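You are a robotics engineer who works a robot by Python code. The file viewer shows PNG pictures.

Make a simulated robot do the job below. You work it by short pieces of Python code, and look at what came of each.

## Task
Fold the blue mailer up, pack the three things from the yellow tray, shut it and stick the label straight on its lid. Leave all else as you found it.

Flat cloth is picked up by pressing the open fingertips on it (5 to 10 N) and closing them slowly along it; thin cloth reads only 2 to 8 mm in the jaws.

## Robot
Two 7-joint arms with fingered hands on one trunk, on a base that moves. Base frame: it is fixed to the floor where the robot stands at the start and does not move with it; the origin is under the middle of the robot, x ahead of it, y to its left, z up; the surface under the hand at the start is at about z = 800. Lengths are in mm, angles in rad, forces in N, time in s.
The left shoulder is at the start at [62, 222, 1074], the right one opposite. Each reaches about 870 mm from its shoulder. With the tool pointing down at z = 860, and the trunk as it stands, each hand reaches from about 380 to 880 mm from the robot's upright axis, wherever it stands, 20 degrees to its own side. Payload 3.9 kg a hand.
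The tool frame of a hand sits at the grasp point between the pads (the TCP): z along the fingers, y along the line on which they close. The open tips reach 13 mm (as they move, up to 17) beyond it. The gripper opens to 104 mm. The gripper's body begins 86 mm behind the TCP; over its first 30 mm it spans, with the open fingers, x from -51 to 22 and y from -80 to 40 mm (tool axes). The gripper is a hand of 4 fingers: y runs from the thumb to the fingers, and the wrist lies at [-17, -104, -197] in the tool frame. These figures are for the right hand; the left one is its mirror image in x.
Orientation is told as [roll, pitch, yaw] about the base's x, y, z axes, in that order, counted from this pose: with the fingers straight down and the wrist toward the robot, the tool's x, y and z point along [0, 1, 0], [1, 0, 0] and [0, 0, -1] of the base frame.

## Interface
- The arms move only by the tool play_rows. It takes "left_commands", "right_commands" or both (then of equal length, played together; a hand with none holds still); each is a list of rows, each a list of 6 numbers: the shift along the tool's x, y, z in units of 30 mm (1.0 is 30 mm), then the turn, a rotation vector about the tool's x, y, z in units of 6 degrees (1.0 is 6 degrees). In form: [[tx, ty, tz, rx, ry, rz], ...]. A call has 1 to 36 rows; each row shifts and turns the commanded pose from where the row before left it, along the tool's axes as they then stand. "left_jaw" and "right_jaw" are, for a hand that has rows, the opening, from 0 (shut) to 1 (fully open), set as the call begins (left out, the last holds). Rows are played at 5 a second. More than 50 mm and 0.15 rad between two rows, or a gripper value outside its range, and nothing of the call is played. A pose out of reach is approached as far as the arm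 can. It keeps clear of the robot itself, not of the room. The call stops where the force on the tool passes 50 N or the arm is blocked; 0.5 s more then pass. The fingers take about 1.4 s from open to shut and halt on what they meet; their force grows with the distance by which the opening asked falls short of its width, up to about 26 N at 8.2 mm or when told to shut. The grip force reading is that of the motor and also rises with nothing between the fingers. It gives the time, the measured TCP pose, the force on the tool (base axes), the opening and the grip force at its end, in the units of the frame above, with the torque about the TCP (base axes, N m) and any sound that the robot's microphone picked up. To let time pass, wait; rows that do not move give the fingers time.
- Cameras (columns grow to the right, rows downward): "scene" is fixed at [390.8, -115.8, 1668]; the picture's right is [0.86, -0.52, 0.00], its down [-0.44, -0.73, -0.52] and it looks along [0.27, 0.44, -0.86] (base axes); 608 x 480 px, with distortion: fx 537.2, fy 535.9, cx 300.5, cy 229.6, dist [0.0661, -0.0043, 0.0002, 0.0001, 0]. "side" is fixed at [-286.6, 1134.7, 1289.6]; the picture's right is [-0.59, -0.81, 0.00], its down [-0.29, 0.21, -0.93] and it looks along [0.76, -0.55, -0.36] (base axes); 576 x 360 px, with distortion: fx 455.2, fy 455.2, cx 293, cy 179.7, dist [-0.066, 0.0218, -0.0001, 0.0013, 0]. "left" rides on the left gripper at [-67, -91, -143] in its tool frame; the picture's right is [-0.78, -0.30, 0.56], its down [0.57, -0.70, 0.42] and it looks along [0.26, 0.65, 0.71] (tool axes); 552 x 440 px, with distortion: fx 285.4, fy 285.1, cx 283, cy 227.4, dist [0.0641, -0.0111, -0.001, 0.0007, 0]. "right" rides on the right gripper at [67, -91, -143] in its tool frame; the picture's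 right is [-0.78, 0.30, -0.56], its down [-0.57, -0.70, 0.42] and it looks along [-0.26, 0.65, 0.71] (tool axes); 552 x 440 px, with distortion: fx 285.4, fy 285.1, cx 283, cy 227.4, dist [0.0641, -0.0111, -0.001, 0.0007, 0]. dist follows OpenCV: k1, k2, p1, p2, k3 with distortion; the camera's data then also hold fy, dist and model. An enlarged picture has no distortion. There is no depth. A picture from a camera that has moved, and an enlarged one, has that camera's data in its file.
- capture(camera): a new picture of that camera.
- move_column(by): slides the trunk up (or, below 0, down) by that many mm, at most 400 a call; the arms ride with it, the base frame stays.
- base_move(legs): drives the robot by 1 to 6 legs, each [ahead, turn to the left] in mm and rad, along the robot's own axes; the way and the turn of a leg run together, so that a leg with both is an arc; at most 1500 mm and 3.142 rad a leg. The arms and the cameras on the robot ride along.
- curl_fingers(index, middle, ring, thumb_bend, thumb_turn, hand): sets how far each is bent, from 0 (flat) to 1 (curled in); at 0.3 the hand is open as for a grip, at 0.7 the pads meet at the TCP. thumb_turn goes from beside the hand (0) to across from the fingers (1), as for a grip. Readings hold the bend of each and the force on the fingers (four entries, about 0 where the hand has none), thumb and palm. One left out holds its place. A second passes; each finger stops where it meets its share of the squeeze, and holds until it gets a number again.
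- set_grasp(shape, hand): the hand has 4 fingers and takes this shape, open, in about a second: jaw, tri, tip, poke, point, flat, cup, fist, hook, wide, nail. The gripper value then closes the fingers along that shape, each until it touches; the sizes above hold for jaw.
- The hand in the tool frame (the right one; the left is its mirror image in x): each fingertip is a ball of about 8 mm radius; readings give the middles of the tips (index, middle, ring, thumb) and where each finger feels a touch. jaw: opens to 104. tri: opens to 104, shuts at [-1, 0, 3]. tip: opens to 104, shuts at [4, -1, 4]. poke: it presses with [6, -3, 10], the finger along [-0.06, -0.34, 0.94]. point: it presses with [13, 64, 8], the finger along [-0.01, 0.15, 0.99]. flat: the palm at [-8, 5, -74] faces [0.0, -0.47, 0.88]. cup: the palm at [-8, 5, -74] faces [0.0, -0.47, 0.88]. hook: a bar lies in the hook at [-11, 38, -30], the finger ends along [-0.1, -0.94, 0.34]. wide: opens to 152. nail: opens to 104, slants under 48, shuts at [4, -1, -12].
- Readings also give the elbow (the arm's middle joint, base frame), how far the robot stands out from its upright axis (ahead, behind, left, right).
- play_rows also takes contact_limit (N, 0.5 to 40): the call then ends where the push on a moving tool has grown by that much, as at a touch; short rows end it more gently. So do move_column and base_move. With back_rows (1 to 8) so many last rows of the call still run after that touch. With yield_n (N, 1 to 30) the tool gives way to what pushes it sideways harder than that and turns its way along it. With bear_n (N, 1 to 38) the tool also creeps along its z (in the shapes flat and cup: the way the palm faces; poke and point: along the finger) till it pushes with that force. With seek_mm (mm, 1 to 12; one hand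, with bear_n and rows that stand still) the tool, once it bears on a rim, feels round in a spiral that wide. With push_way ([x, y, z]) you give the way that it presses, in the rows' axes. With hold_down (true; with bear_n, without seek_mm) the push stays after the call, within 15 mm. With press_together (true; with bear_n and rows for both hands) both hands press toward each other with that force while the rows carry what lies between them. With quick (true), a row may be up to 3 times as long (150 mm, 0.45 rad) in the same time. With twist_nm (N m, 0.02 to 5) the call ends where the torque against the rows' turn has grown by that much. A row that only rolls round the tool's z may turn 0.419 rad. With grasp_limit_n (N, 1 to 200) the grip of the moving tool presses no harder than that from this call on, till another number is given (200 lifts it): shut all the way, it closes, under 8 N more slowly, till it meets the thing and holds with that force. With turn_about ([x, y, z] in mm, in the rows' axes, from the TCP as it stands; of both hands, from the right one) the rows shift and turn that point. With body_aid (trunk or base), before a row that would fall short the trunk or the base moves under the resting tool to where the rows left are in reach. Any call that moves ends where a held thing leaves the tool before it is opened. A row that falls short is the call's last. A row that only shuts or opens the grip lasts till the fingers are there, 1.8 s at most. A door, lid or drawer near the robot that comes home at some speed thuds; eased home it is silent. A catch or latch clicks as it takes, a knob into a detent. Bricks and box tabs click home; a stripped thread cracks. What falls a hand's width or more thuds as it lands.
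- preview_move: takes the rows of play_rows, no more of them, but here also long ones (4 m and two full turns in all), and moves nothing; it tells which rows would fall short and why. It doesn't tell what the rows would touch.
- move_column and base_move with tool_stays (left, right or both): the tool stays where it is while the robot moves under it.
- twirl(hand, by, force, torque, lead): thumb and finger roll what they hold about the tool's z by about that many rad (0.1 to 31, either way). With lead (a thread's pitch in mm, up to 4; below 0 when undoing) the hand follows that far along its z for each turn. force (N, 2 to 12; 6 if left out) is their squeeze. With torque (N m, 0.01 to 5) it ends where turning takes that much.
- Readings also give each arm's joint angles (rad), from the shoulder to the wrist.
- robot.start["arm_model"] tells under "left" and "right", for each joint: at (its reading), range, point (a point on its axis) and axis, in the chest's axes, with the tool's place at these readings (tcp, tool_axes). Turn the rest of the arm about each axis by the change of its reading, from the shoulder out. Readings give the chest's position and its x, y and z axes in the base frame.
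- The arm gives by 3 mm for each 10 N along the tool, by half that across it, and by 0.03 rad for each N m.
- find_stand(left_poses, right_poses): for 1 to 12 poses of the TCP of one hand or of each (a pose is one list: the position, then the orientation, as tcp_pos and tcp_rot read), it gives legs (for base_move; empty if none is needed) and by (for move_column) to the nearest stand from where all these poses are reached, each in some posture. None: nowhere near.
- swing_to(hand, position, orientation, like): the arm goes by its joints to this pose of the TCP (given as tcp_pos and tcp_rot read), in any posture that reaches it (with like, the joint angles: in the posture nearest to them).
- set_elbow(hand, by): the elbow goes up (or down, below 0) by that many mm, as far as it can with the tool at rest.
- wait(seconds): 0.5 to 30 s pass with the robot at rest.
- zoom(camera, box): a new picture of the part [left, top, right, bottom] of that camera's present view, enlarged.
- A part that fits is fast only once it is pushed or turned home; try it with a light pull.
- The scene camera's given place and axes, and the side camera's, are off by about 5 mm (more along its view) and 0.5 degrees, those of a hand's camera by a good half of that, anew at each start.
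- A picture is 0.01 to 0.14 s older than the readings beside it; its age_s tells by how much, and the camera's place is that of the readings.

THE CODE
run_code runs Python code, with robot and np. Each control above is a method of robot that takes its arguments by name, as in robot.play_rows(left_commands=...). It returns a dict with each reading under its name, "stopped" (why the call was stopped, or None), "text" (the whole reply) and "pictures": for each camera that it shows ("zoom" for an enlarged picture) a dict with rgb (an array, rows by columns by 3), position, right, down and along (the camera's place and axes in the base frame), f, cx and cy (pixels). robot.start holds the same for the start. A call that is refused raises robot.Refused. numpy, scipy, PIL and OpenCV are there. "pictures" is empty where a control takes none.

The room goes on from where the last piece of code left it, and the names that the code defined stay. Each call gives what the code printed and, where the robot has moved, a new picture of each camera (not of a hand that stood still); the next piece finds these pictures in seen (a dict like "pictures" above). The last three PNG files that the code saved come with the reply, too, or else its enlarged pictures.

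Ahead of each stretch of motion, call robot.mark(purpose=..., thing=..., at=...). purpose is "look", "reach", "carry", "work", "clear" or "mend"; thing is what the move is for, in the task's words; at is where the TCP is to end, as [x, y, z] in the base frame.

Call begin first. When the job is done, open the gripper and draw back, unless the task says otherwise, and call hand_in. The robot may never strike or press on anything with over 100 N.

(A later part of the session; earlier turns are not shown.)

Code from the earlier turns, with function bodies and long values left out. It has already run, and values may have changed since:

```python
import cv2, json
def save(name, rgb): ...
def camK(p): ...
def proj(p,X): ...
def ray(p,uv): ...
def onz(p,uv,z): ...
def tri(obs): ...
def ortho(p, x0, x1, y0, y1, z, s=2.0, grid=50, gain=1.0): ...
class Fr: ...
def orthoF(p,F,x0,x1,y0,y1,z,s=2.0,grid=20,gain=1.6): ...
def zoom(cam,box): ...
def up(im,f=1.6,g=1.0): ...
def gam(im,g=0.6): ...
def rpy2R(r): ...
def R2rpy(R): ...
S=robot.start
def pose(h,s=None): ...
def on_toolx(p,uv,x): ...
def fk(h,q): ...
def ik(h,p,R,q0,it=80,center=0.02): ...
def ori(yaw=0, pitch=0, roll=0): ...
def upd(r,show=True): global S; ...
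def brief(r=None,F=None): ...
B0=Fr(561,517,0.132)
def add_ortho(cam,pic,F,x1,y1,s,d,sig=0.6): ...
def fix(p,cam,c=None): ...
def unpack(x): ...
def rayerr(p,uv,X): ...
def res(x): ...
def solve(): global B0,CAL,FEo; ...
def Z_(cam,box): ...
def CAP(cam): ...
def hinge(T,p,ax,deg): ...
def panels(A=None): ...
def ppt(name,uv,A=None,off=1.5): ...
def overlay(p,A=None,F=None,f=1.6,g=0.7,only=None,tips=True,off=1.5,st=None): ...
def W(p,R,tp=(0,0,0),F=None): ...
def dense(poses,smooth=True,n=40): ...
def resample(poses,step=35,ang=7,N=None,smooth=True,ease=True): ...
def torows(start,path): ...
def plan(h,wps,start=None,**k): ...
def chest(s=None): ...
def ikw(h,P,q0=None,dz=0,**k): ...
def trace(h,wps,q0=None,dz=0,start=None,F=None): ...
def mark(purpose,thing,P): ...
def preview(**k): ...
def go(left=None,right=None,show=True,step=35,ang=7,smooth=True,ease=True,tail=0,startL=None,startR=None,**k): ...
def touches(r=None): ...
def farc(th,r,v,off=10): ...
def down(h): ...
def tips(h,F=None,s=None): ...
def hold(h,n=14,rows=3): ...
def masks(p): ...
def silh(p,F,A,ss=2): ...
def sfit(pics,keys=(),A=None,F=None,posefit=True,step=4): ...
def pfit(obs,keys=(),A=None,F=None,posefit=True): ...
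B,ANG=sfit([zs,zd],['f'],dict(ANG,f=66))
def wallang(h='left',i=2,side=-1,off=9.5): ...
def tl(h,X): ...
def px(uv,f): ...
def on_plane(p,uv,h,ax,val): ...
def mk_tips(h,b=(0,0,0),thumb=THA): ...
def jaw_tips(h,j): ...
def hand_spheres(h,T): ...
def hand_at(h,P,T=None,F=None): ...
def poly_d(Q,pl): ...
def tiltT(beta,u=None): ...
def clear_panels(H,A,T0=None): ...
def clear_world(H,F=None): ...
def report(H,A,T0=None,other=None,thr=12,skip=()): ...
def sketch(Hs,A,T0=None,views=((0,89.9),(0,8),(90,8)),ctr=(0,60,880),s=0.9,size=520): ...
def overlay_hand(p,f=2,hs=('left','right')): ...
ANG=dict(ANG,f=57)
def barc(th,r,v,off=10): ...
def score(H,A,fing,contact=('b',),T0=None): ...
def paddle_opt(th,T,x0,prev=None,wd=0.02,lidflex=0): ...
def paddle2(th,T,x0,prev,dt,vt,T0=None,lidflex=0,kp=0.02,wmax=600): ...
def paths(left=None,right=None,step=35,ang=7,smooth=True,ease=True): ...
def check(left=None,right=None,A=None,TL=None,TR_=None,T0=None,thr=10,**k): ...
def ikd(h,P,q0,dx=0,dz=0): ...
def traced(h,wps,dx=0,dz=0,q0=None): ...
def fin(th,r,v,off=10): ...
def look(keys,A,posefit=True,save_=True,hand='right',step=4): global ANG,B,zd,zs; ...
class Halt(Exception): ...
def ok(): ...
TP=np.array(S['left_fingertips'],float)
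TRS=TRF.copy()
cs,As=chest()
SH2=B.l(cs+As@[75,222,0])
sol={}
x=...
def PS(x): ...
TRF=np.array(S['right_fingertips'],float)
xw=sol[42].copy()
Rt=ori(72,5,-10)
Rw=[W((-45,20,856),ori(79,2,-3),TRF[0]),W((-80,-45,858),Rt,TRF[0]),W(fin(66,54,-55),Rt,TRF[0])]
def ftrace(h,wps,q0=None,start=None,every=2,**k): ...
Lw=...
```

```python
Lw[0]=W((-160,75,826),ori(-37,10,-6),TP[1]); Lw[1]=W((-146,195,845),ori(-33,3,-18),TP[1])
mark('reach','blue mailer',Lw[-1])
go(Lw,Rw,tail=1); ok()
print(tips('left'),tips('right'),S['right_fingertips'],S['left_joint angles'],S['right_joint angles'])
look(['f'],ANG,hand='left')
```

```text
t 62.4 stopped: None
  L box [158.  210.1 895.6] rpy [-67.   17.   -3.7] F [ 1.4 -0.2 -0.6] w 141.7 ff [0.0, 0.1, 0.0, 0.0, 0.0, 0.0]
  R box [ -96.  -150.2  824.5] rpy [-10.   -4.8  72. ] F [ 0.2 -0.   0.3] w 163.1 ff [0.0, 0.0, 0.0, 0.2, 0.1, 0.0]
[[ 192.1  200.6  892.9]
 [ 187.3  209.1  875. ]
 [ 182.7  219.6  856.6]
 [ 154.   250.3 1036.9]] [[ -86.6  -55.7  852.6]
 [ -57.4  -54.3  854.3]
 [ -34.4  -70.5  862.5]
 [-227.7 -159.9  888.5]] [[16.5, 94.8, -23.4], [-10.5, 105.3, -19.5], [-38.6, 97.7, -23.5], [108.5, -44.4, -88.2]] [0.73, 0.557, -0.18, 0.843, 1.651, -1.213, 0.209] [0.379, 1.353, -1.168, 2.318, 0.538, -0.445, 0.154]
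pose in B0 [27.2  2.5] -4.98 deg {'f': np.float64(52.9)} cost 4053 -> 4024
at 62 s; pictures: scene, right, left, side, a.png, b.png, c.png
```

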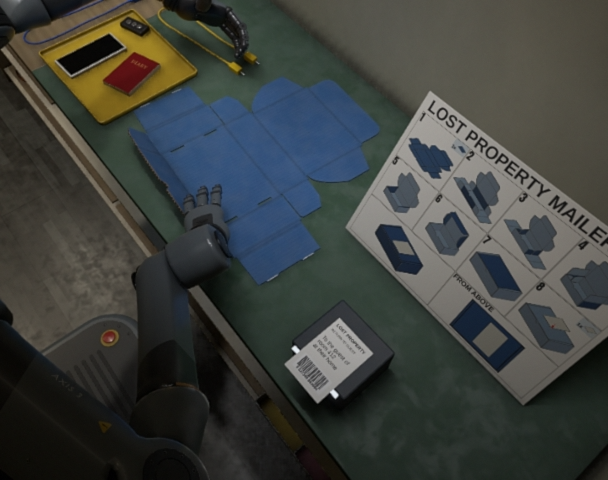

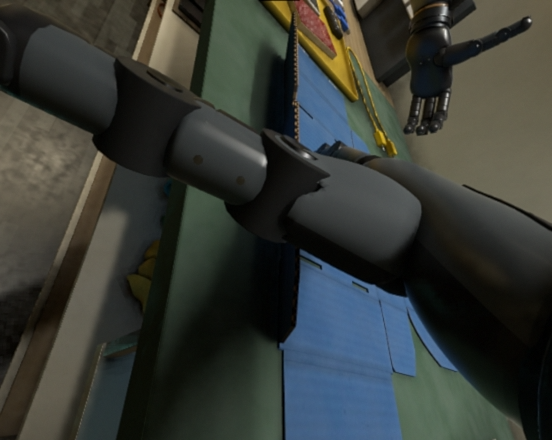

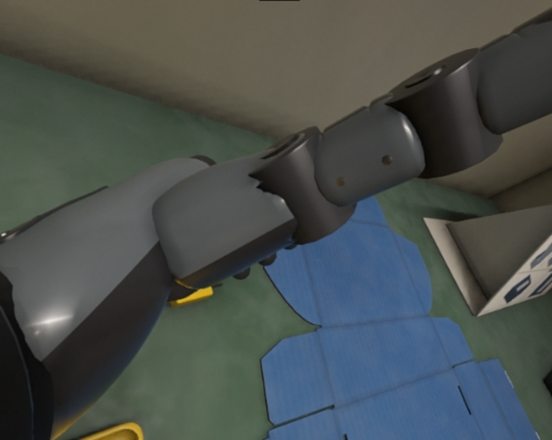

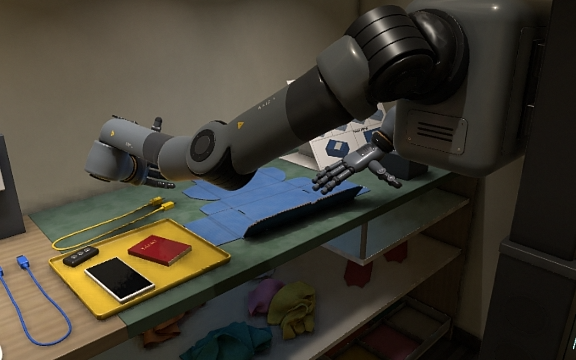

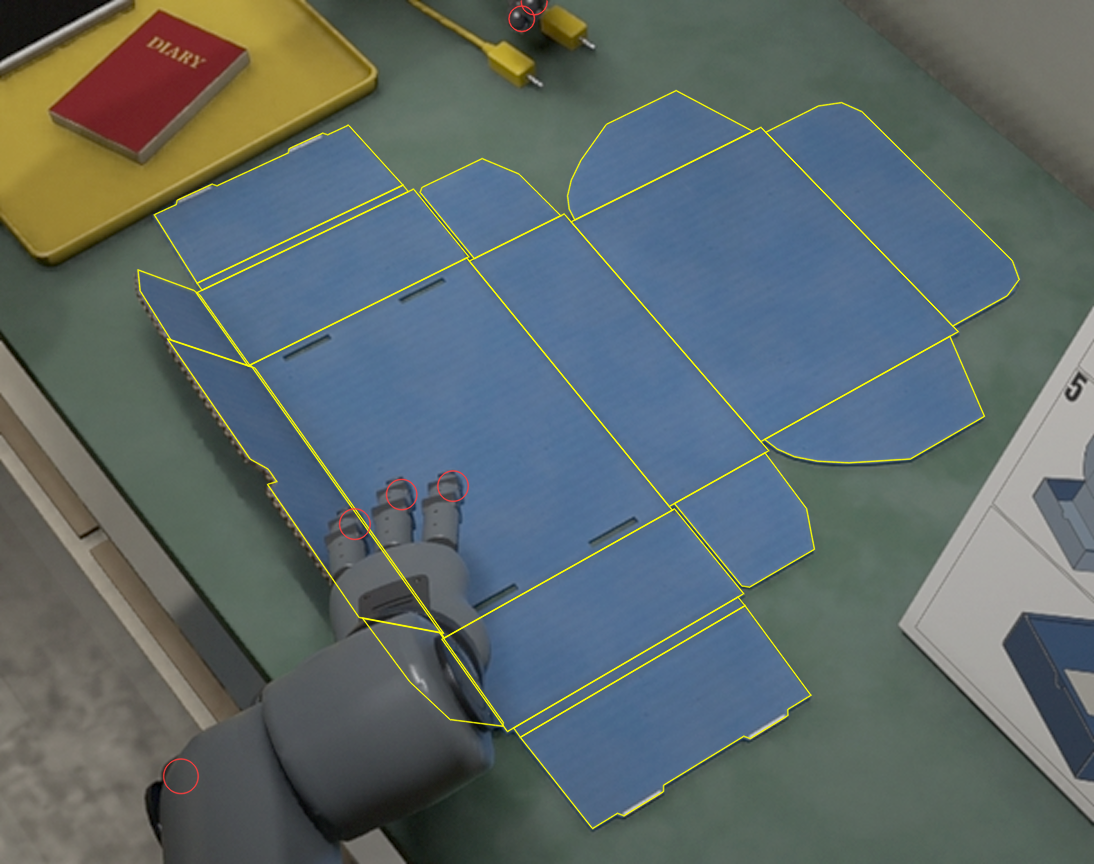

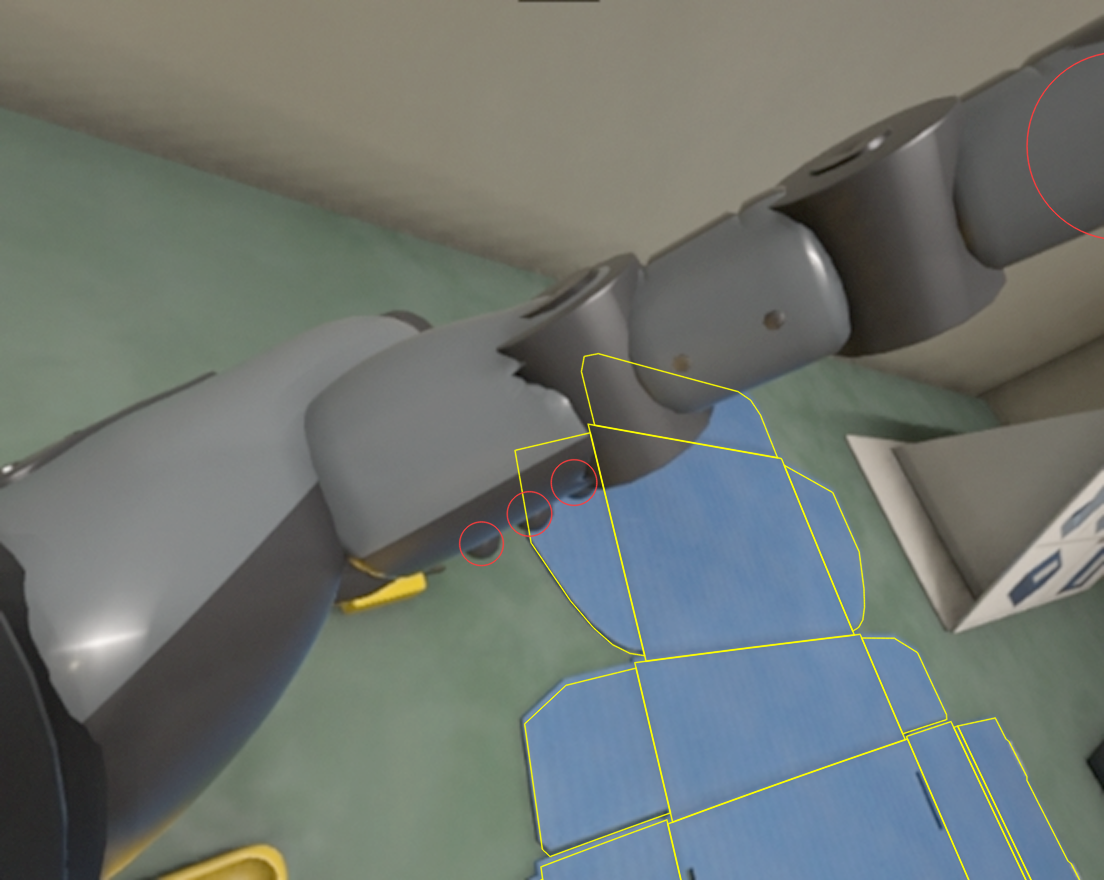

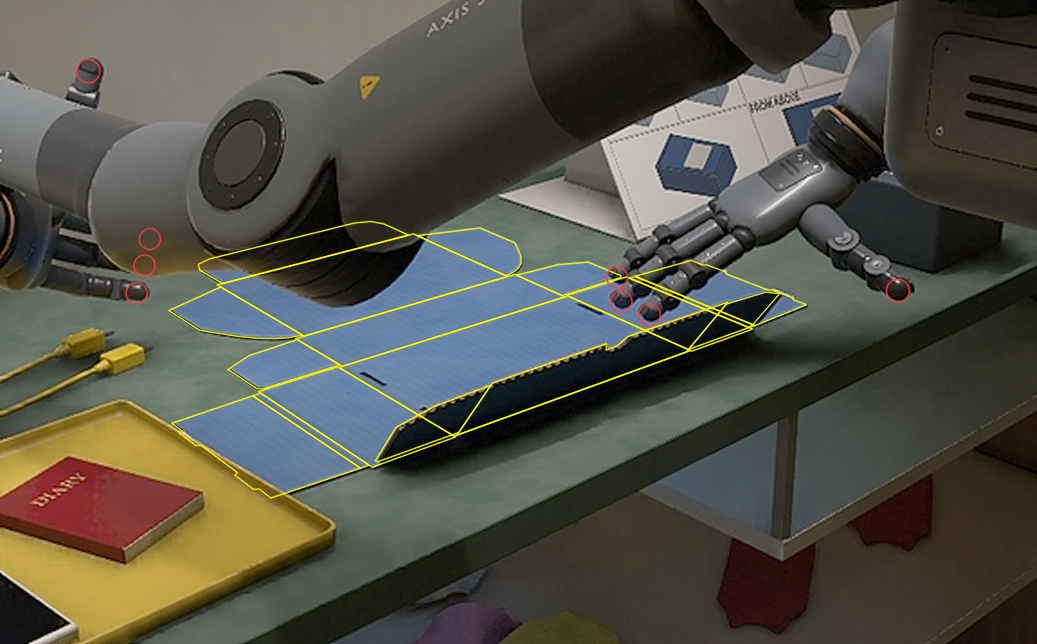

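```python
TRF=np.array(S['right_fingertips'],float)
Rw=[W(fin(th,54,-55),Rt,TRF[0]) for th in (54,44,34,24,14,8)]
mark('work','blue mailer',Rw[-1])
go(right=Rw,step=7,tail=3,contact_limit=8); touches(); print(tips('right'))
_panels=panels
def panels(A=None):
    P=_panels(A); be=(A or {}).get('tilt',0)
    if be: T0=tiltT(be); P={n:(T0@T,pl) for n,(T,pl) in P.items()}
    return P
look(['tilt','b','f'],dict(ANG,tilt=15,b=-3,f=25),hand='left',step=5)
```

```text
t 65.5 stopped: None
  L box [157.7 210.3 895.6] rpy [-66.9  17.   -3.6] F [0.7 0.3 0.4] w 141.8 ff [0.1, 0.0, 0.1, 0.0, 0.1, 0.0]
  R box [-135.6 -150.4  793.2] rpy [-10.   -5.6  71.8] F [ 0.6 -0.9  0.6] w 163.9 ff [1.8, 0.0, 0.1, 0.1, 0.0, 0.1]
right touch [[19.1, 96.1, -20.2], None, None, None] tips [[17.3, 96.5, -26.0], [-10.5, 105.3, -19.5], [-38.6, 97.7, -23.5], [108.5, -44.4, -88.2]] mean [0.9, -0.12, 1.59]
[[-126.7  -54.5  825.1]
 [ -96.8  -55.   824.3]
 [ -73.8  -71.4  832.3]
 [-267.5 -160.4  856.7]]
pose in B0 [22.3  1.5] -5.35 deg {'tilt': np.float64(0.8), 'b': np.float64(-0.9), 'f': np.float64(20.4)} cost 35572 -> 5978
at 66 s; pictures: scene, right, side, a.png, b.png, c.png
```

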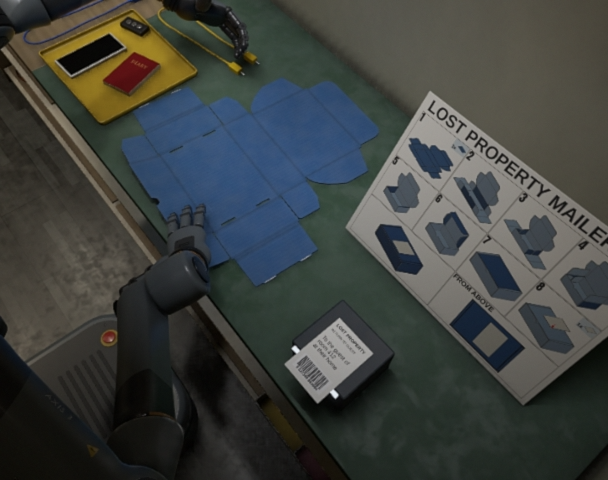

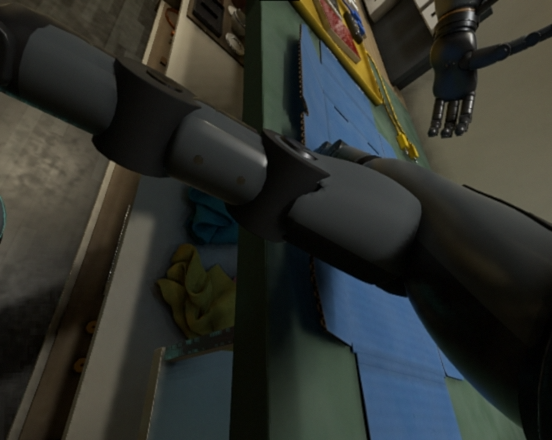

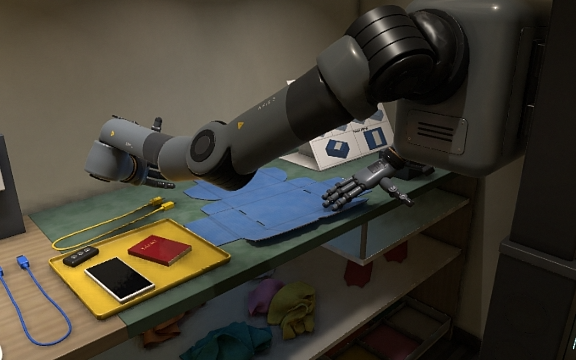

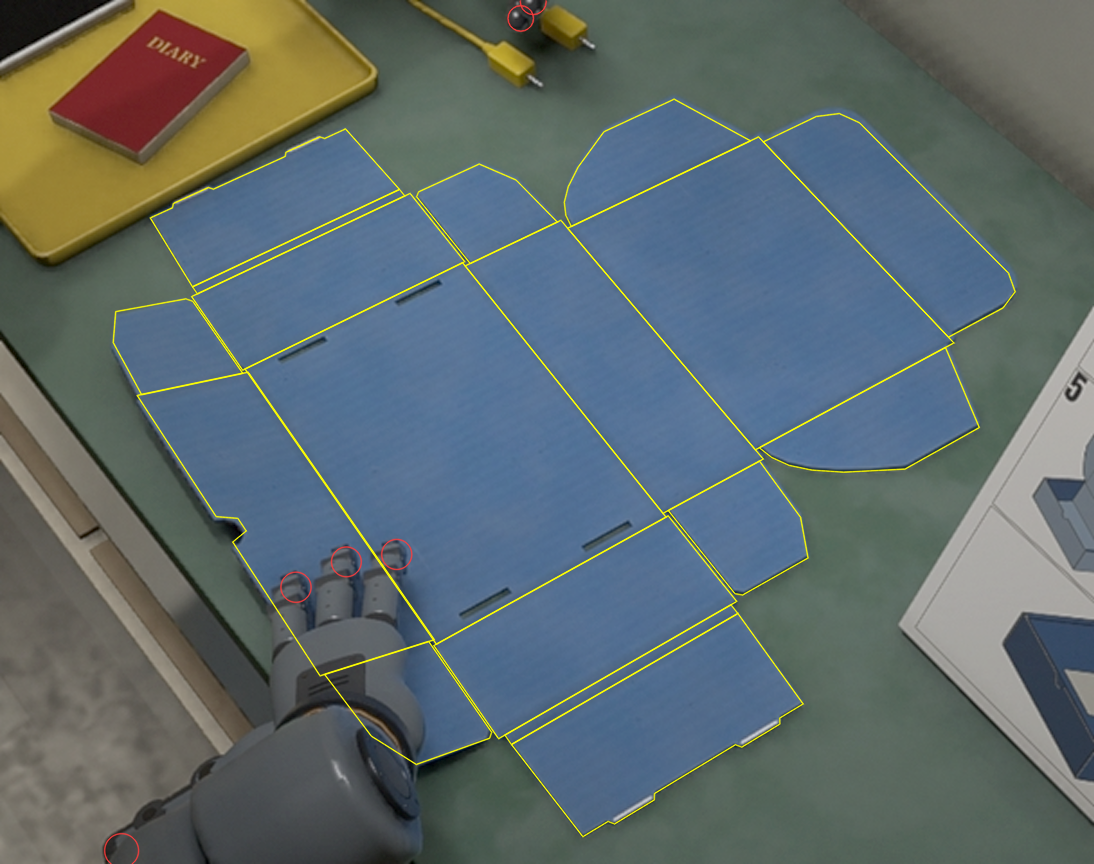

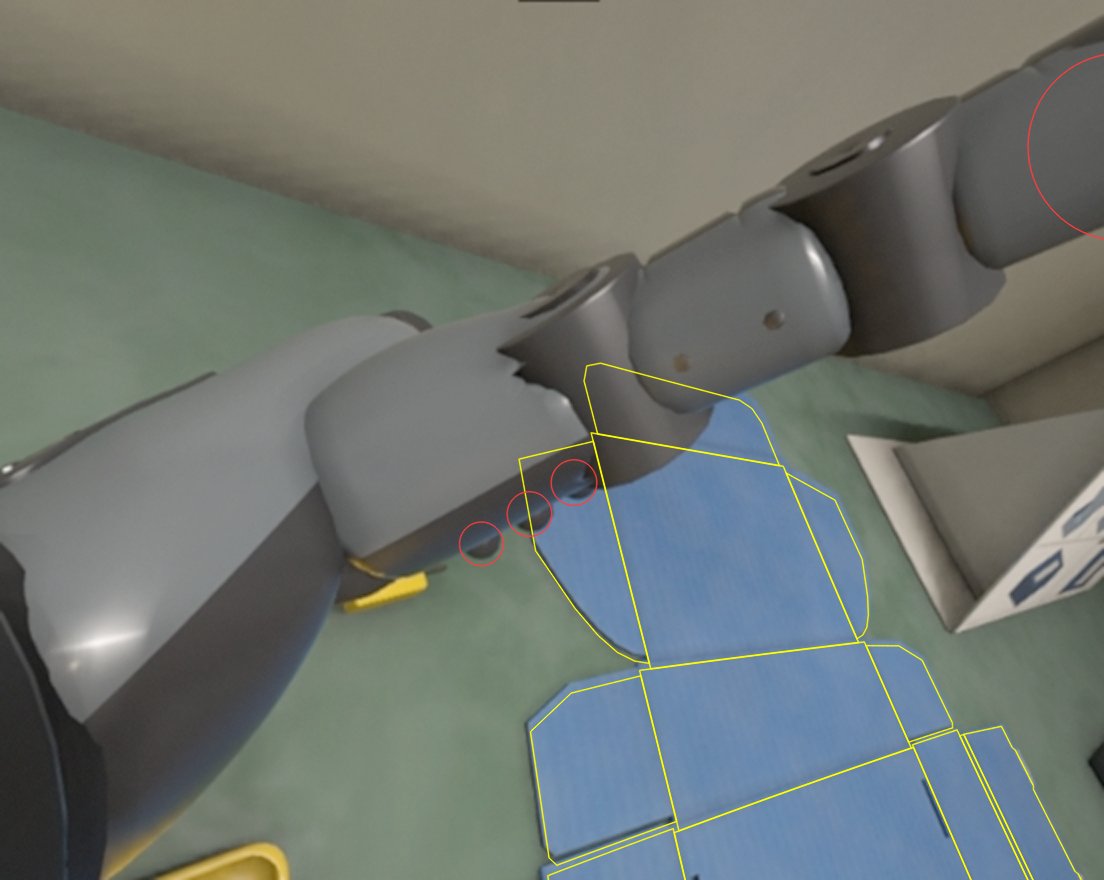

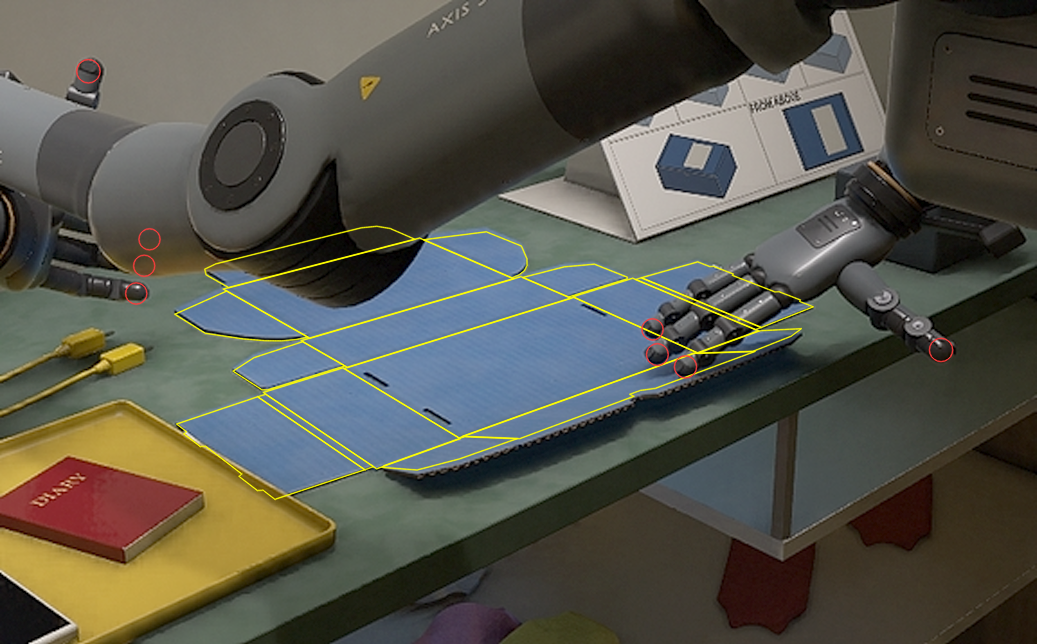

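```python
p,R=pose('right')
go(right=[(p+B.v([-3,0,-14]),R)],step=4,ease=False,tail=3,contact_limit=4); touches(); print(tips('right'))
look(['tilt','b','f'],dict(ANG,tilt=5,b=-1,f=10),hand='left',step=3)
save('b.png',overlay(Z_('side',[170,160,290,235]),f=2))
```

```text
t 67.1 stopped: None
  L box [161.2 212.8 895.7] rpy [-66.9  17.   -3.3] F [ 0.1 -1.5  0.9] w 141.8 ff [0.0, 0.0, 0.0, 0.0, 0.0, 0.0]
  R box [-132.2 -147.7  779.4] rpy [-10.1  -5.6  72.1] F [ 0.  -1.   1.6] w 164.0 ff [1.6, 0.5, 0.1, 0.0, 0.0, 0.0]
right touch [[19.1, 95.5, -19.2], [-10.6, 105.5, -12.8], None, None] tips [[17.3, 96.5, -26.0], [-10.5, 105.3, -19.5], [-38.6, 97.7, -23.5], [107.3, -45.4, -87.9]] mean [0.6, -0.08, 2.05]
[[-124.   -51.7  811.3]
 [ -94.1  -52.   810.6]
 [ -71.   -68.3  818.7]
 [-263.3 -159.8  842.4]]
pose in B0 [23.   1.9] -5.38 deg {'tilt': np.float64(0.3), 'b': np.float64(-0.1), 'f': np.float64(3.5)} cost 15141 -> 4832
at 67 s; pictures: scene, right, side, a.png, c.png, b.png
```

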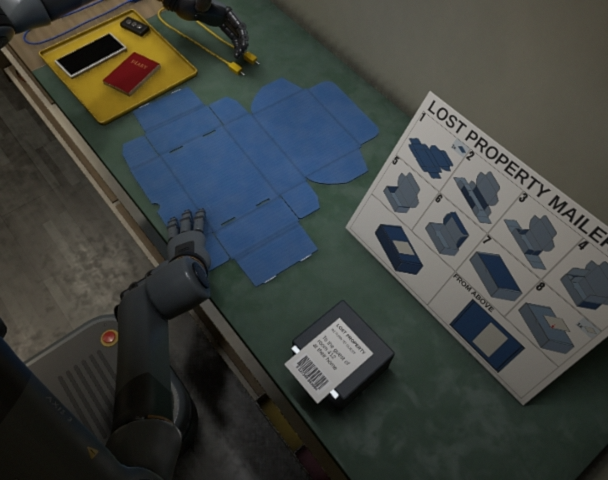

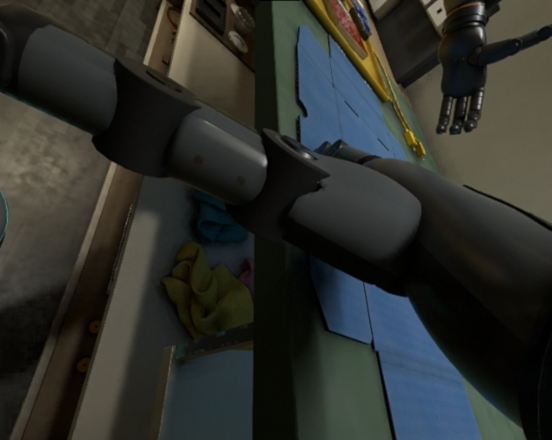

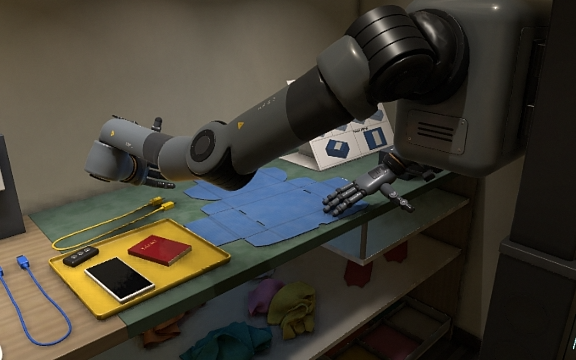

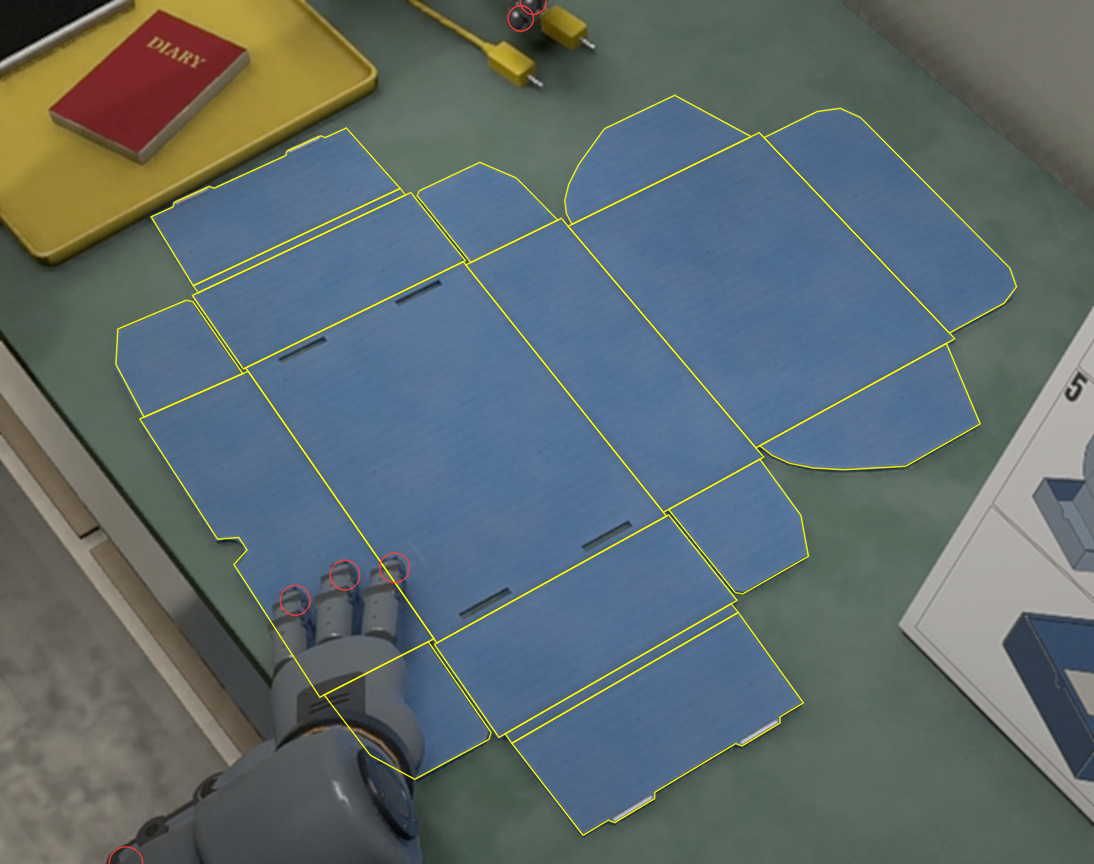

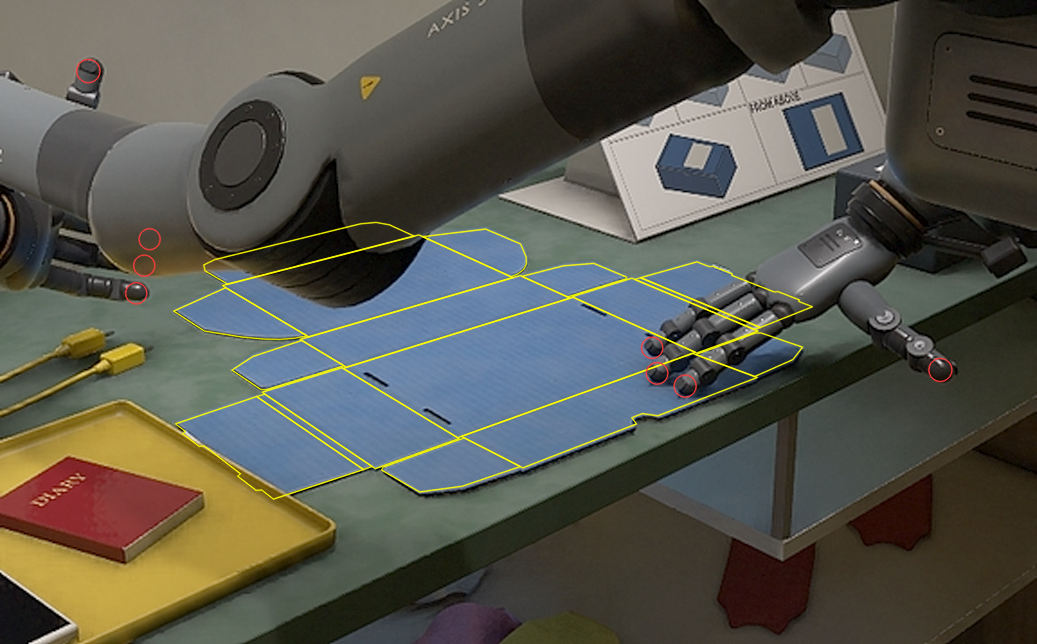

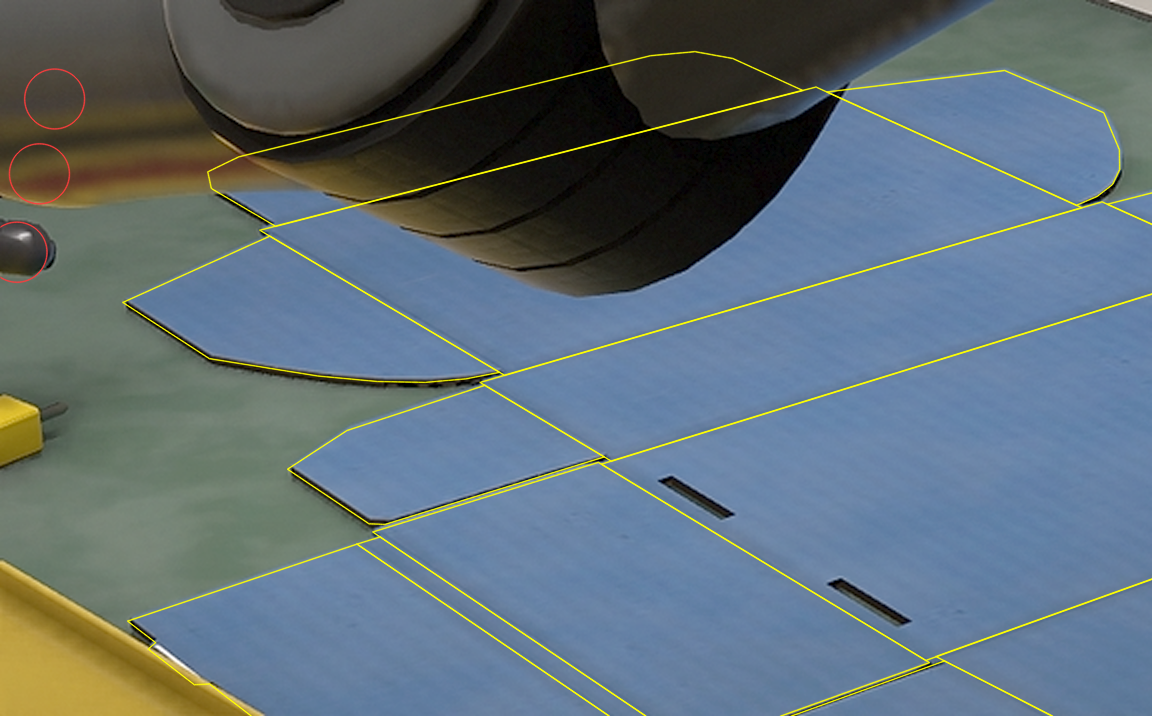

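```python
Rw=[W(fin(th,52,-48),Rt,TRF[0]) for th in (15,32,50)]
mark('mend','blue mailer',Rw[-1])
go(right=Rw,step=14,tail=2); touches(); print(tips('right'))
look(['f'],dict(ANG,tilt=0,b=0,f=30),hand='left',step=5)
```

```text
t 68.6 stopped: None
  L box [160.4 212.5 895.7] rpy [-66.9  17.   -3.2] F [ 0.7 -0.2  1.1] w 141.8 ff [0.0, 0.0, 0.1, 0.0, 0.0, 0.0]
  R box [-107.8 -143.9  818.6] rpy [-9.9 -4.6 72.3] F [-0.3  0.  -0.8] w 164.0 ff [0.0, 0.0, 0.0, 0.0, 0.1, 0.0]
[[ -99.9  -48.2  848.7]
 [ -69.7  -47.7  848.1]
 [ -46.5  -63.8  856.2]
 [-238.4 -155.5  882.8]]
pose in B0 [24.   2.6] -5.49 deg {'f': np.float64(9.3)} cost 7901 -> 5157
at 69 s; pictures: scene, right, side, a.png, b.png, c.png
```

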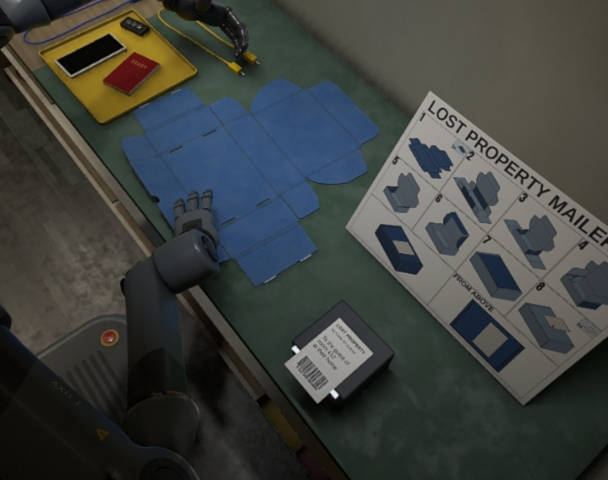

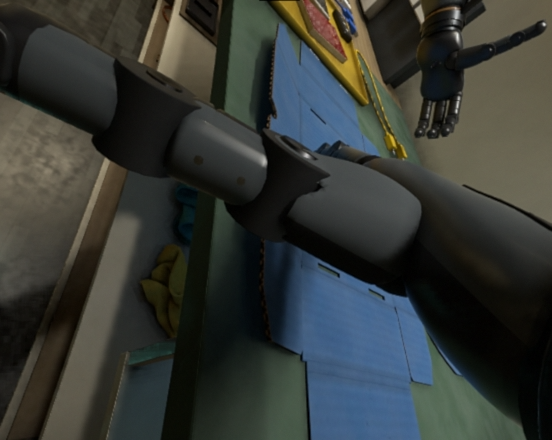

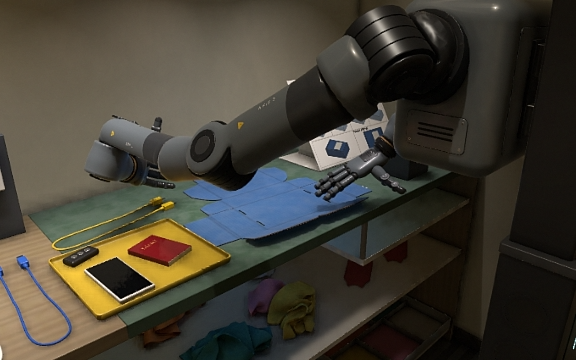

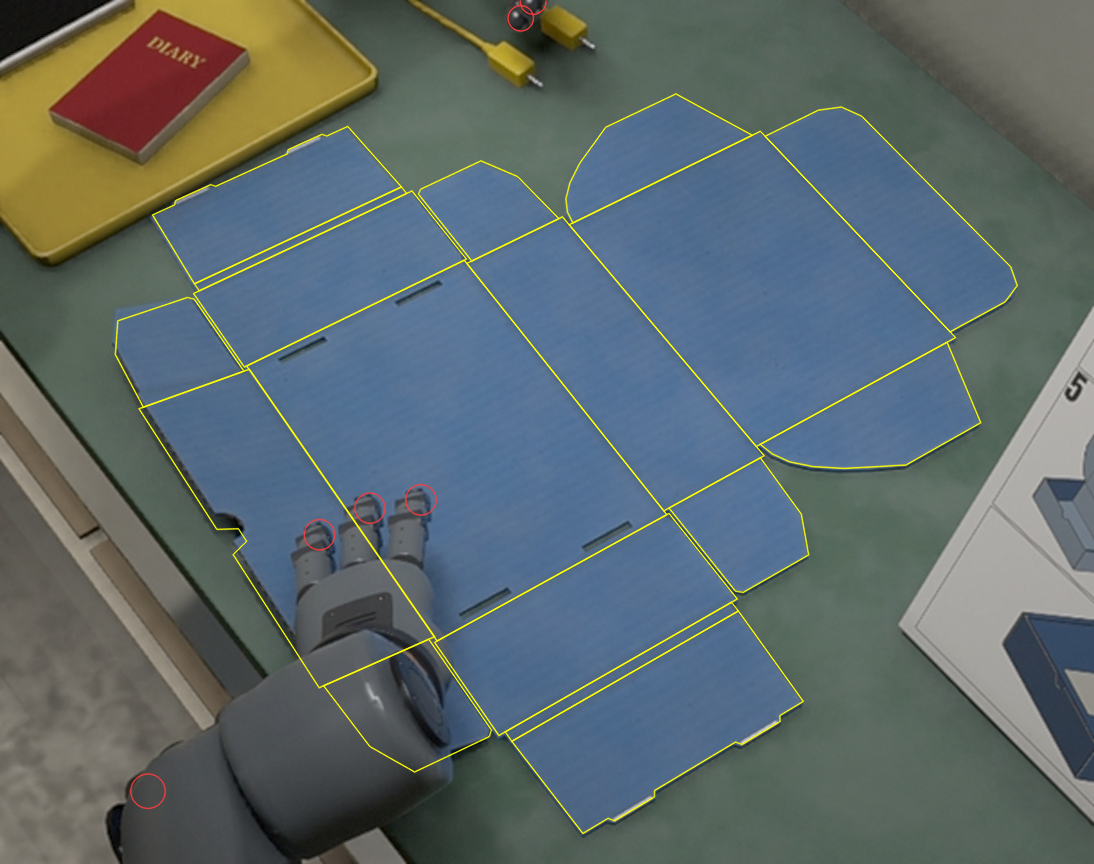

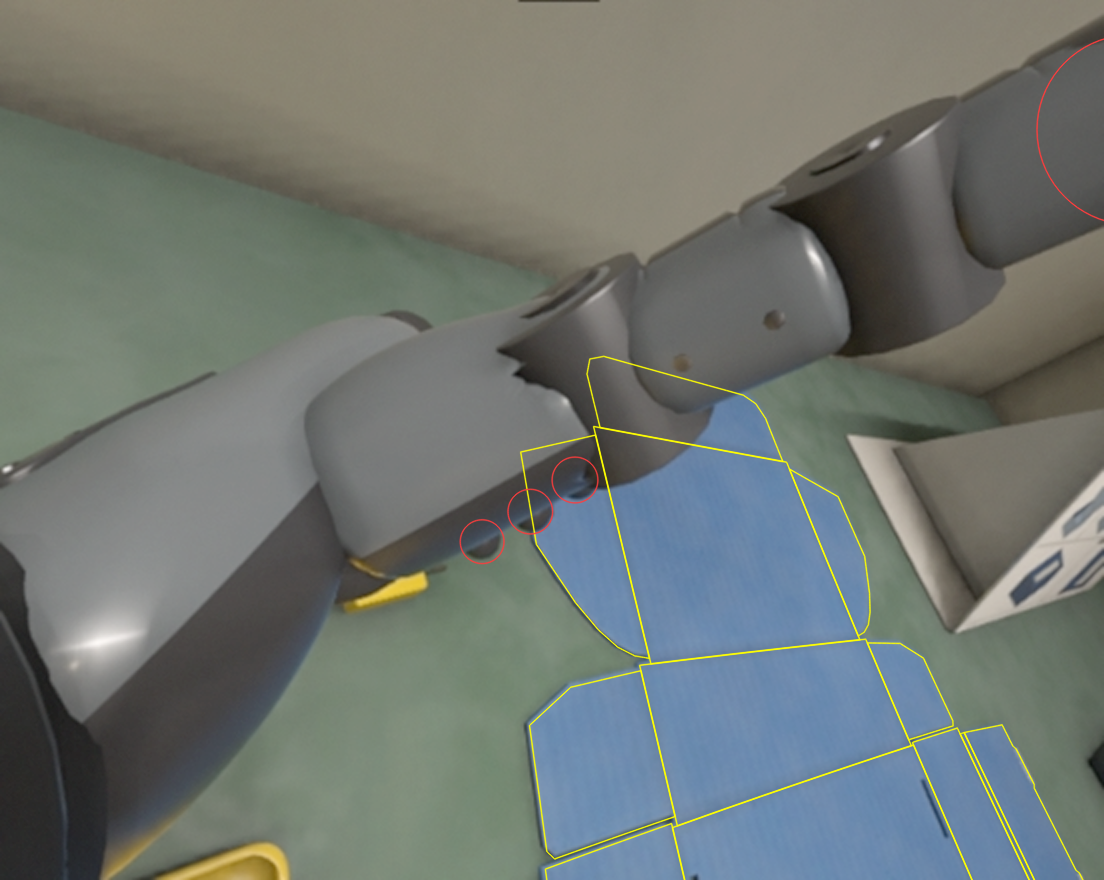

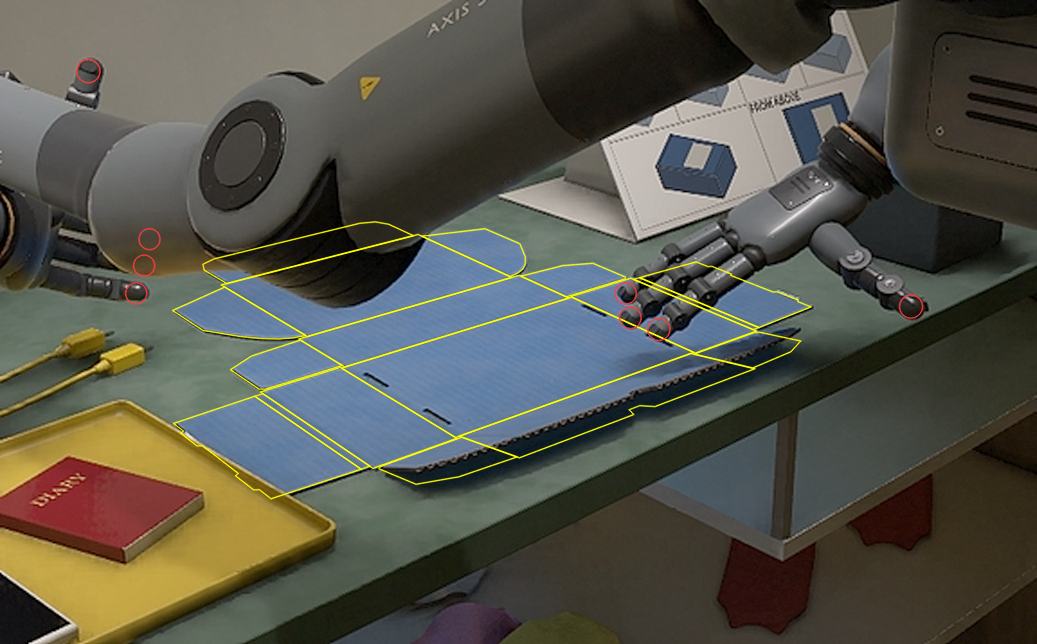

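```python
def masks(p):
    im=np.asarray(p['rgb']).astype(np.float32); im=cv2.GaussianBlur(im,(0,0),0.7); r,g,b=im[...,0],im[...,1],im[...,2]
    blue=(b>1.45*r+3)&(b>1.18*g+2)&((b>70)|(b>1.6*g+2))
    green=(g>1.07*r+1)&(g>1.02*b+1)&(g>25)&(g<1.7*r)
    return blue,green
look(['f'],dict(ANG,f=20),save_=False,step=2); ANG=dict(ANG,f=20,tilt=0,b=0)
Bold=B; BT=Fr(*B0.w([-95,-14,0])[:2],B0.th-0.008)
B=BT; cs,As=chest(); SH2=B.l(cs+As@[75,222,0]); print(SH2)
TP=np.array(S['left_fingertips'],float)
x=np.array([*barc(90,100,120),-28,-12,-60.]); sol={}
for th,dt,vt in ((90,110,108),(70,120,112),(55,135,120),(42,145,125),(32,155,128),(24,160,130)):
    x=paddle2(th,TP,np.r_[barc(th,dt-20,vt,18),x[3:]],x.copy(),dt,vt,wmax=590); sol[th]=x
x=sol[90]
for th,dt,vt in ((105,95,100),(120,85,95),(132,78,93),(143,74,92)):
    x=paddle2(th,TP,np.r_[barc(th,dt+15,vt,18),x[3:]],x.copy(),dt,vt); sol[th]=x
traced('left',[PS(sol[k]) for k in sorted(sol)])
for yaw,pit,u,v in ((45,12,-6,15),(55,12,-6,15),(35,16,-6,15),(45,16,-6,20)):
    HOLD=W((u,v,810.5),ori(yaw,pit,0),TRF[1]); print(yaw,pit,report(hand_at('right',HOLD,TRF),dict(ANG,b=143,l=10),thr=10,skip=('table',))); traced('right',[HOLD])
B=Bold
```

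```text
pose in B0 [23.3  2.2] -5.42 deg {'f': np.float64(21.6)} cost 597 -> 536
[-316.821  233.698 1220.715]
90 [ 85. 119. 894. -28. -12. -60.] idxT d 110 v 108 wr 444 l[idxT 2] dL[idxT 0 midT 2 idx3 5]
70 [125. 123. 894. -28. -12. -60.] idxT d 120 v 112 wr 481 l[idxT 4] dL[idxT -0 idx3 4]
55 [160. 131. 889. -28. -12. -60.] idxT d 135 v 120 wr 515 dL[idxT 0 idx3 3]
42 [189. 135. 874. -31. -14. -63.] idxT d 146 v 125 wr 563 dL[idxT -0 idx3 2 idx1 3 idx2 6]
32 [211. 138. 858. -30. -15. -64.] idxT d 156 v 128 wr 591 dL[idxT 0 idx3 1 idx1 3 idx2 3]
24 [221. 140. 841. -23. -23. -69.] idxT d 161 v 130 wr 593 dL[idxT 0 idx3 1 idx2 3 idx1 4]
105 [ 55.  87. 913. -28. -12. -60.] ringT d 95 v 100 wr 404 l[ringT 0 midT 2 idxT 5 ring3 5] dL[ringT 0 ring3 5]
120 [ 36.  82. 897. -28. -12. -60.] ringT d 85 v 95 wr 395 l[ringT 0 ring3 5] dL[ringT 2 ring3 6]
132 [ 25.  80. 883. -28. -12. -60.] ringT d 78 v 93 wr 393 b[ringT 4] l[ringT 0 ring3 4] dL[ringT 4]
143 [ 17.  79. 871. -28. -12. -60.] ringT d 74 v 92 wr 393 b[ringT 2 ring3 4] l[ringT 0 ring3 4] dL[ringT 5]
  q [ 0.52  0.55 -0.27  1.19  1.66 -1.32  0.32] err 0 0.00 elbow [-147.  362. 1022.] wrist [200. 353. 956.]
  q [ 0.54  0.58 -0.28  1.21  1.71 -1.37  0.14] err 0 0.00 elbow [-143.  368. 1029.] wrist [205. 353. 973.]
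  q [ 0.45  0.65 -0.29  1.4   1.74 -1.33  0.18] err 0 0.00 elbow [-167.  388. 1025.] wrist [182. 350. 989.]
  q [ 0.32  0.74 -0.29  1.66  1.71 -1.23  0.28] err 0 0.00 elbow [-204.  415. 1023.] wrist [ 141.  341. 1011.]
  q [ 0.21  0.79 -0.28  1.82  1.71 -1.17  0.34] err 0 0.00 elbow [-233.  430. 1024.] wrist [ 106.  333. 1015.]
  q [ 0.09  0.85 -0.26  1.98  1.71 -1.12  0.37] err 0 0.00 elbow [-268.  446. 1028.] wrist [  65.  329. 1016.]
  q [ 0.04  0.9  -0.3   2.15  1.66 -1.03  0.49] err 0 0.00 elbow [-280.  456. 1036.] wrist [  36.  298. 1035.]
  q [-0.01  0.92 -0.34  2.18  1.64 -0.98  0.47] err 0 0.00 elbow [-294.  459. 1038.] wrist [  17.  293. 1019.]
  q [-0.04  0.93 -0.36  2.19  1.62 -0.94  0.45] err 0 0.00 elbow [-302.  460. 1039.] wrist [   6.  291. 1005.]
  q [-0.06  0.93 -0.39  2.19  1.62 -0.92  0.42] err 0 0.00 elbow [-307.  461. 1039.] wrist [ -2. 290. 992.]
45 12 base[midT -1 idxT 1 ringT 2 mid3 3] l[collar 3 palm 7] t[collar -5 wrist 7] dR[collar 4 palm 6]
  q [-0.17  0.97 -1.08  2.22 -0.32 -0.52  0.77] err 0 0.00 elbow [-359. -435. 1038.] wrist [-173. -161.  940.]
55 12 base[midT -1 idxT 1 ringT 2 mid3 3] l[palm -1 ring1 4 collar 7] dR[collar -13 palm -6 wrist 6]
  q [-0.03  1.09 -1.12  2.23 -0.05 -0.4   0.56] err 0 0.00 elbow [-322. -456. 1063.] wrist [-140. -187.  940.]
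35 16 base[midT -1 idxT 0 ringT 1 mid3 3] f[th1 9] t[collar 6 wrist 8]
  q [-0.35  0.8  -1.01  2.13 -0.67 -0.52  0.97] err 0 0.00 elbow [-412. -396. 1012.] wrist [-207. -134.  923.]
45 16 base[midT -1 idxT 0 ringT 1 mid3 3] f[th1 7] l[collar 6] t[collar 3] dR[collar 7]
  q [-0.25  0.91 -1.02  2.15 -0.42 -0.41  0.78] err 0 0.00 elbow [-380. -422. 1028.] wrist [-179. -162.  923.]
at 69 s; pictures: 173_zoom.png, 174_zoom.png
```

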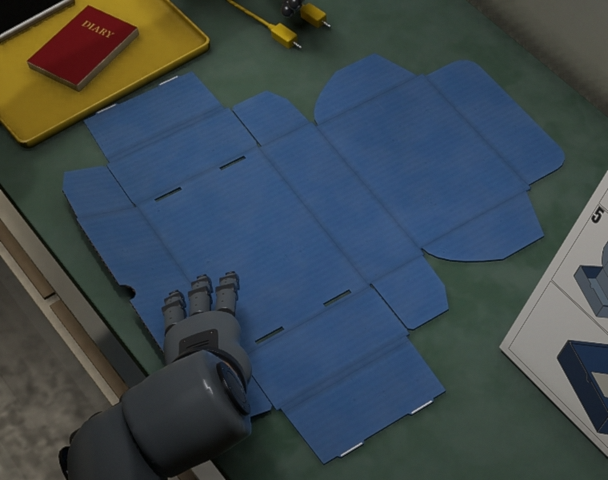

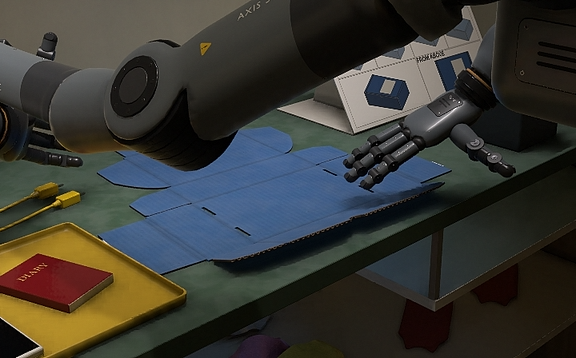

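```python
TRF=np.array(S['right_fingertips'],float)
RD=ori(60,10,5); pD=np.array([-61,-15,810.3])
print(report(hand_at('right',W(pD,RD,TRF[1]),TRF),ANG,thr=5,skip=('table',)))
def lerpF(F0,F1,t): o=F0.o*(1-t)+F1.o*t; return Fr(o[0],o[1],F0.th*(1-t)+F1.th*t)
ftrace('right',[W(pD,RD,TRF[1]),W(pD,RD,TRF[1],F=BT)])
mark('reach','blue mailer',W(pD,RD,TRF[1]))
go(right=[W(pD+[0,-4,14],RD,TRF[1]),W(pD+[0,0,2],RD,TRF[1])],step=14,show=False); ok()
upd(robot.play_rows(right_commands=[[0]*6]*3,bear_n=5,push_way=down('right'))); ok(); touches()
mark('work','blue mailer',W(pD,RD,TRF[1],F=BT))
p,R=pose('right'); pD0=B.l(p); RD0=B.R.T@R; Bs=B
go(right=[W(pD0,RD0,F=lerpF(Bs,BT,0.2))],step=7,bear_n=5,push_way=down('right'),tail=1); touches()
look(['f'],ANG,hand='left',step=8)
```

```text
base[midT -1 ringT -1 ring3 2 mid3 3] f[idxT -0 idx3 3]
 q4 [2.3 2.2 2.2 2.3 2.3] 
 q5 [0.5 0.5 0.4 0.3 0.3] 
 q6 [-0.5 -0.4 -0.4 -0.3 -0.3] 
 q7 [0.2 0.3 0.3 0.3 0.3] maxerr 0
t 71.4 stopped: None
  L box [159.9 212.2 895.8] rpy [-66.9  17.   -3.3] F [-0.5  0.5 -0.4] w 141.7 ff [0.0, 0.1, 0.0, 0.1, 0.0, 0.1]
  R box [-121.2  -96.3  771. ] rpy [  5.  -10.5  60.2] F [-0.4 -1.6  3.1] w 164.4 ff [2.0, 0.6, 0.3, 0.0, 0.0, 0.0]
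right touch [[17.8, 95.6, -19.9], [-11.9, 104.8, -12.3], None, None] tips [[16.7, 97.1, -25.9], [-10.5, 105.3, -19.5], [-38.6, 97.7, -23.5], [107.3, -45.4, -87.9]] mean [-0.19, -0.5, 1.84]
t 73.0 stopped: None
  L box [159.9 212.2 895.7] rpy [-66.9  17.   -3.3] F [ 0.   0.1 -0.7] w 141.8 ff [0.0, 0.0, 0.0, 0.1, 0.1, 0.0]
  R box [-142.4 -101.7  770.2] rpy [  5.  -10.9  60.6] F [ 0.5 -1.   4.9] w 164.7 ff [2.1, 1.4, 1.0, 0.0, 0.0, 0.0]
right touch [[18.0, 94.6, -21.2], [-12.4, 105.3, -13.8], [-39.4, 95.7, -19.1], None] tips [[16.9, 96.8, -28.0], [-11.2, 106.7, -20.3], [-39.2, 97.9, -25.4], [107.3, -45.4, -87.9]] mean None
pose in B0 [7.5 0.7] -4.96 deg {'f': np.float64(16.2)} cost 14578 -> 545
at 73 s; pictures: scene, right, side, a.png, b.png, c.png
```

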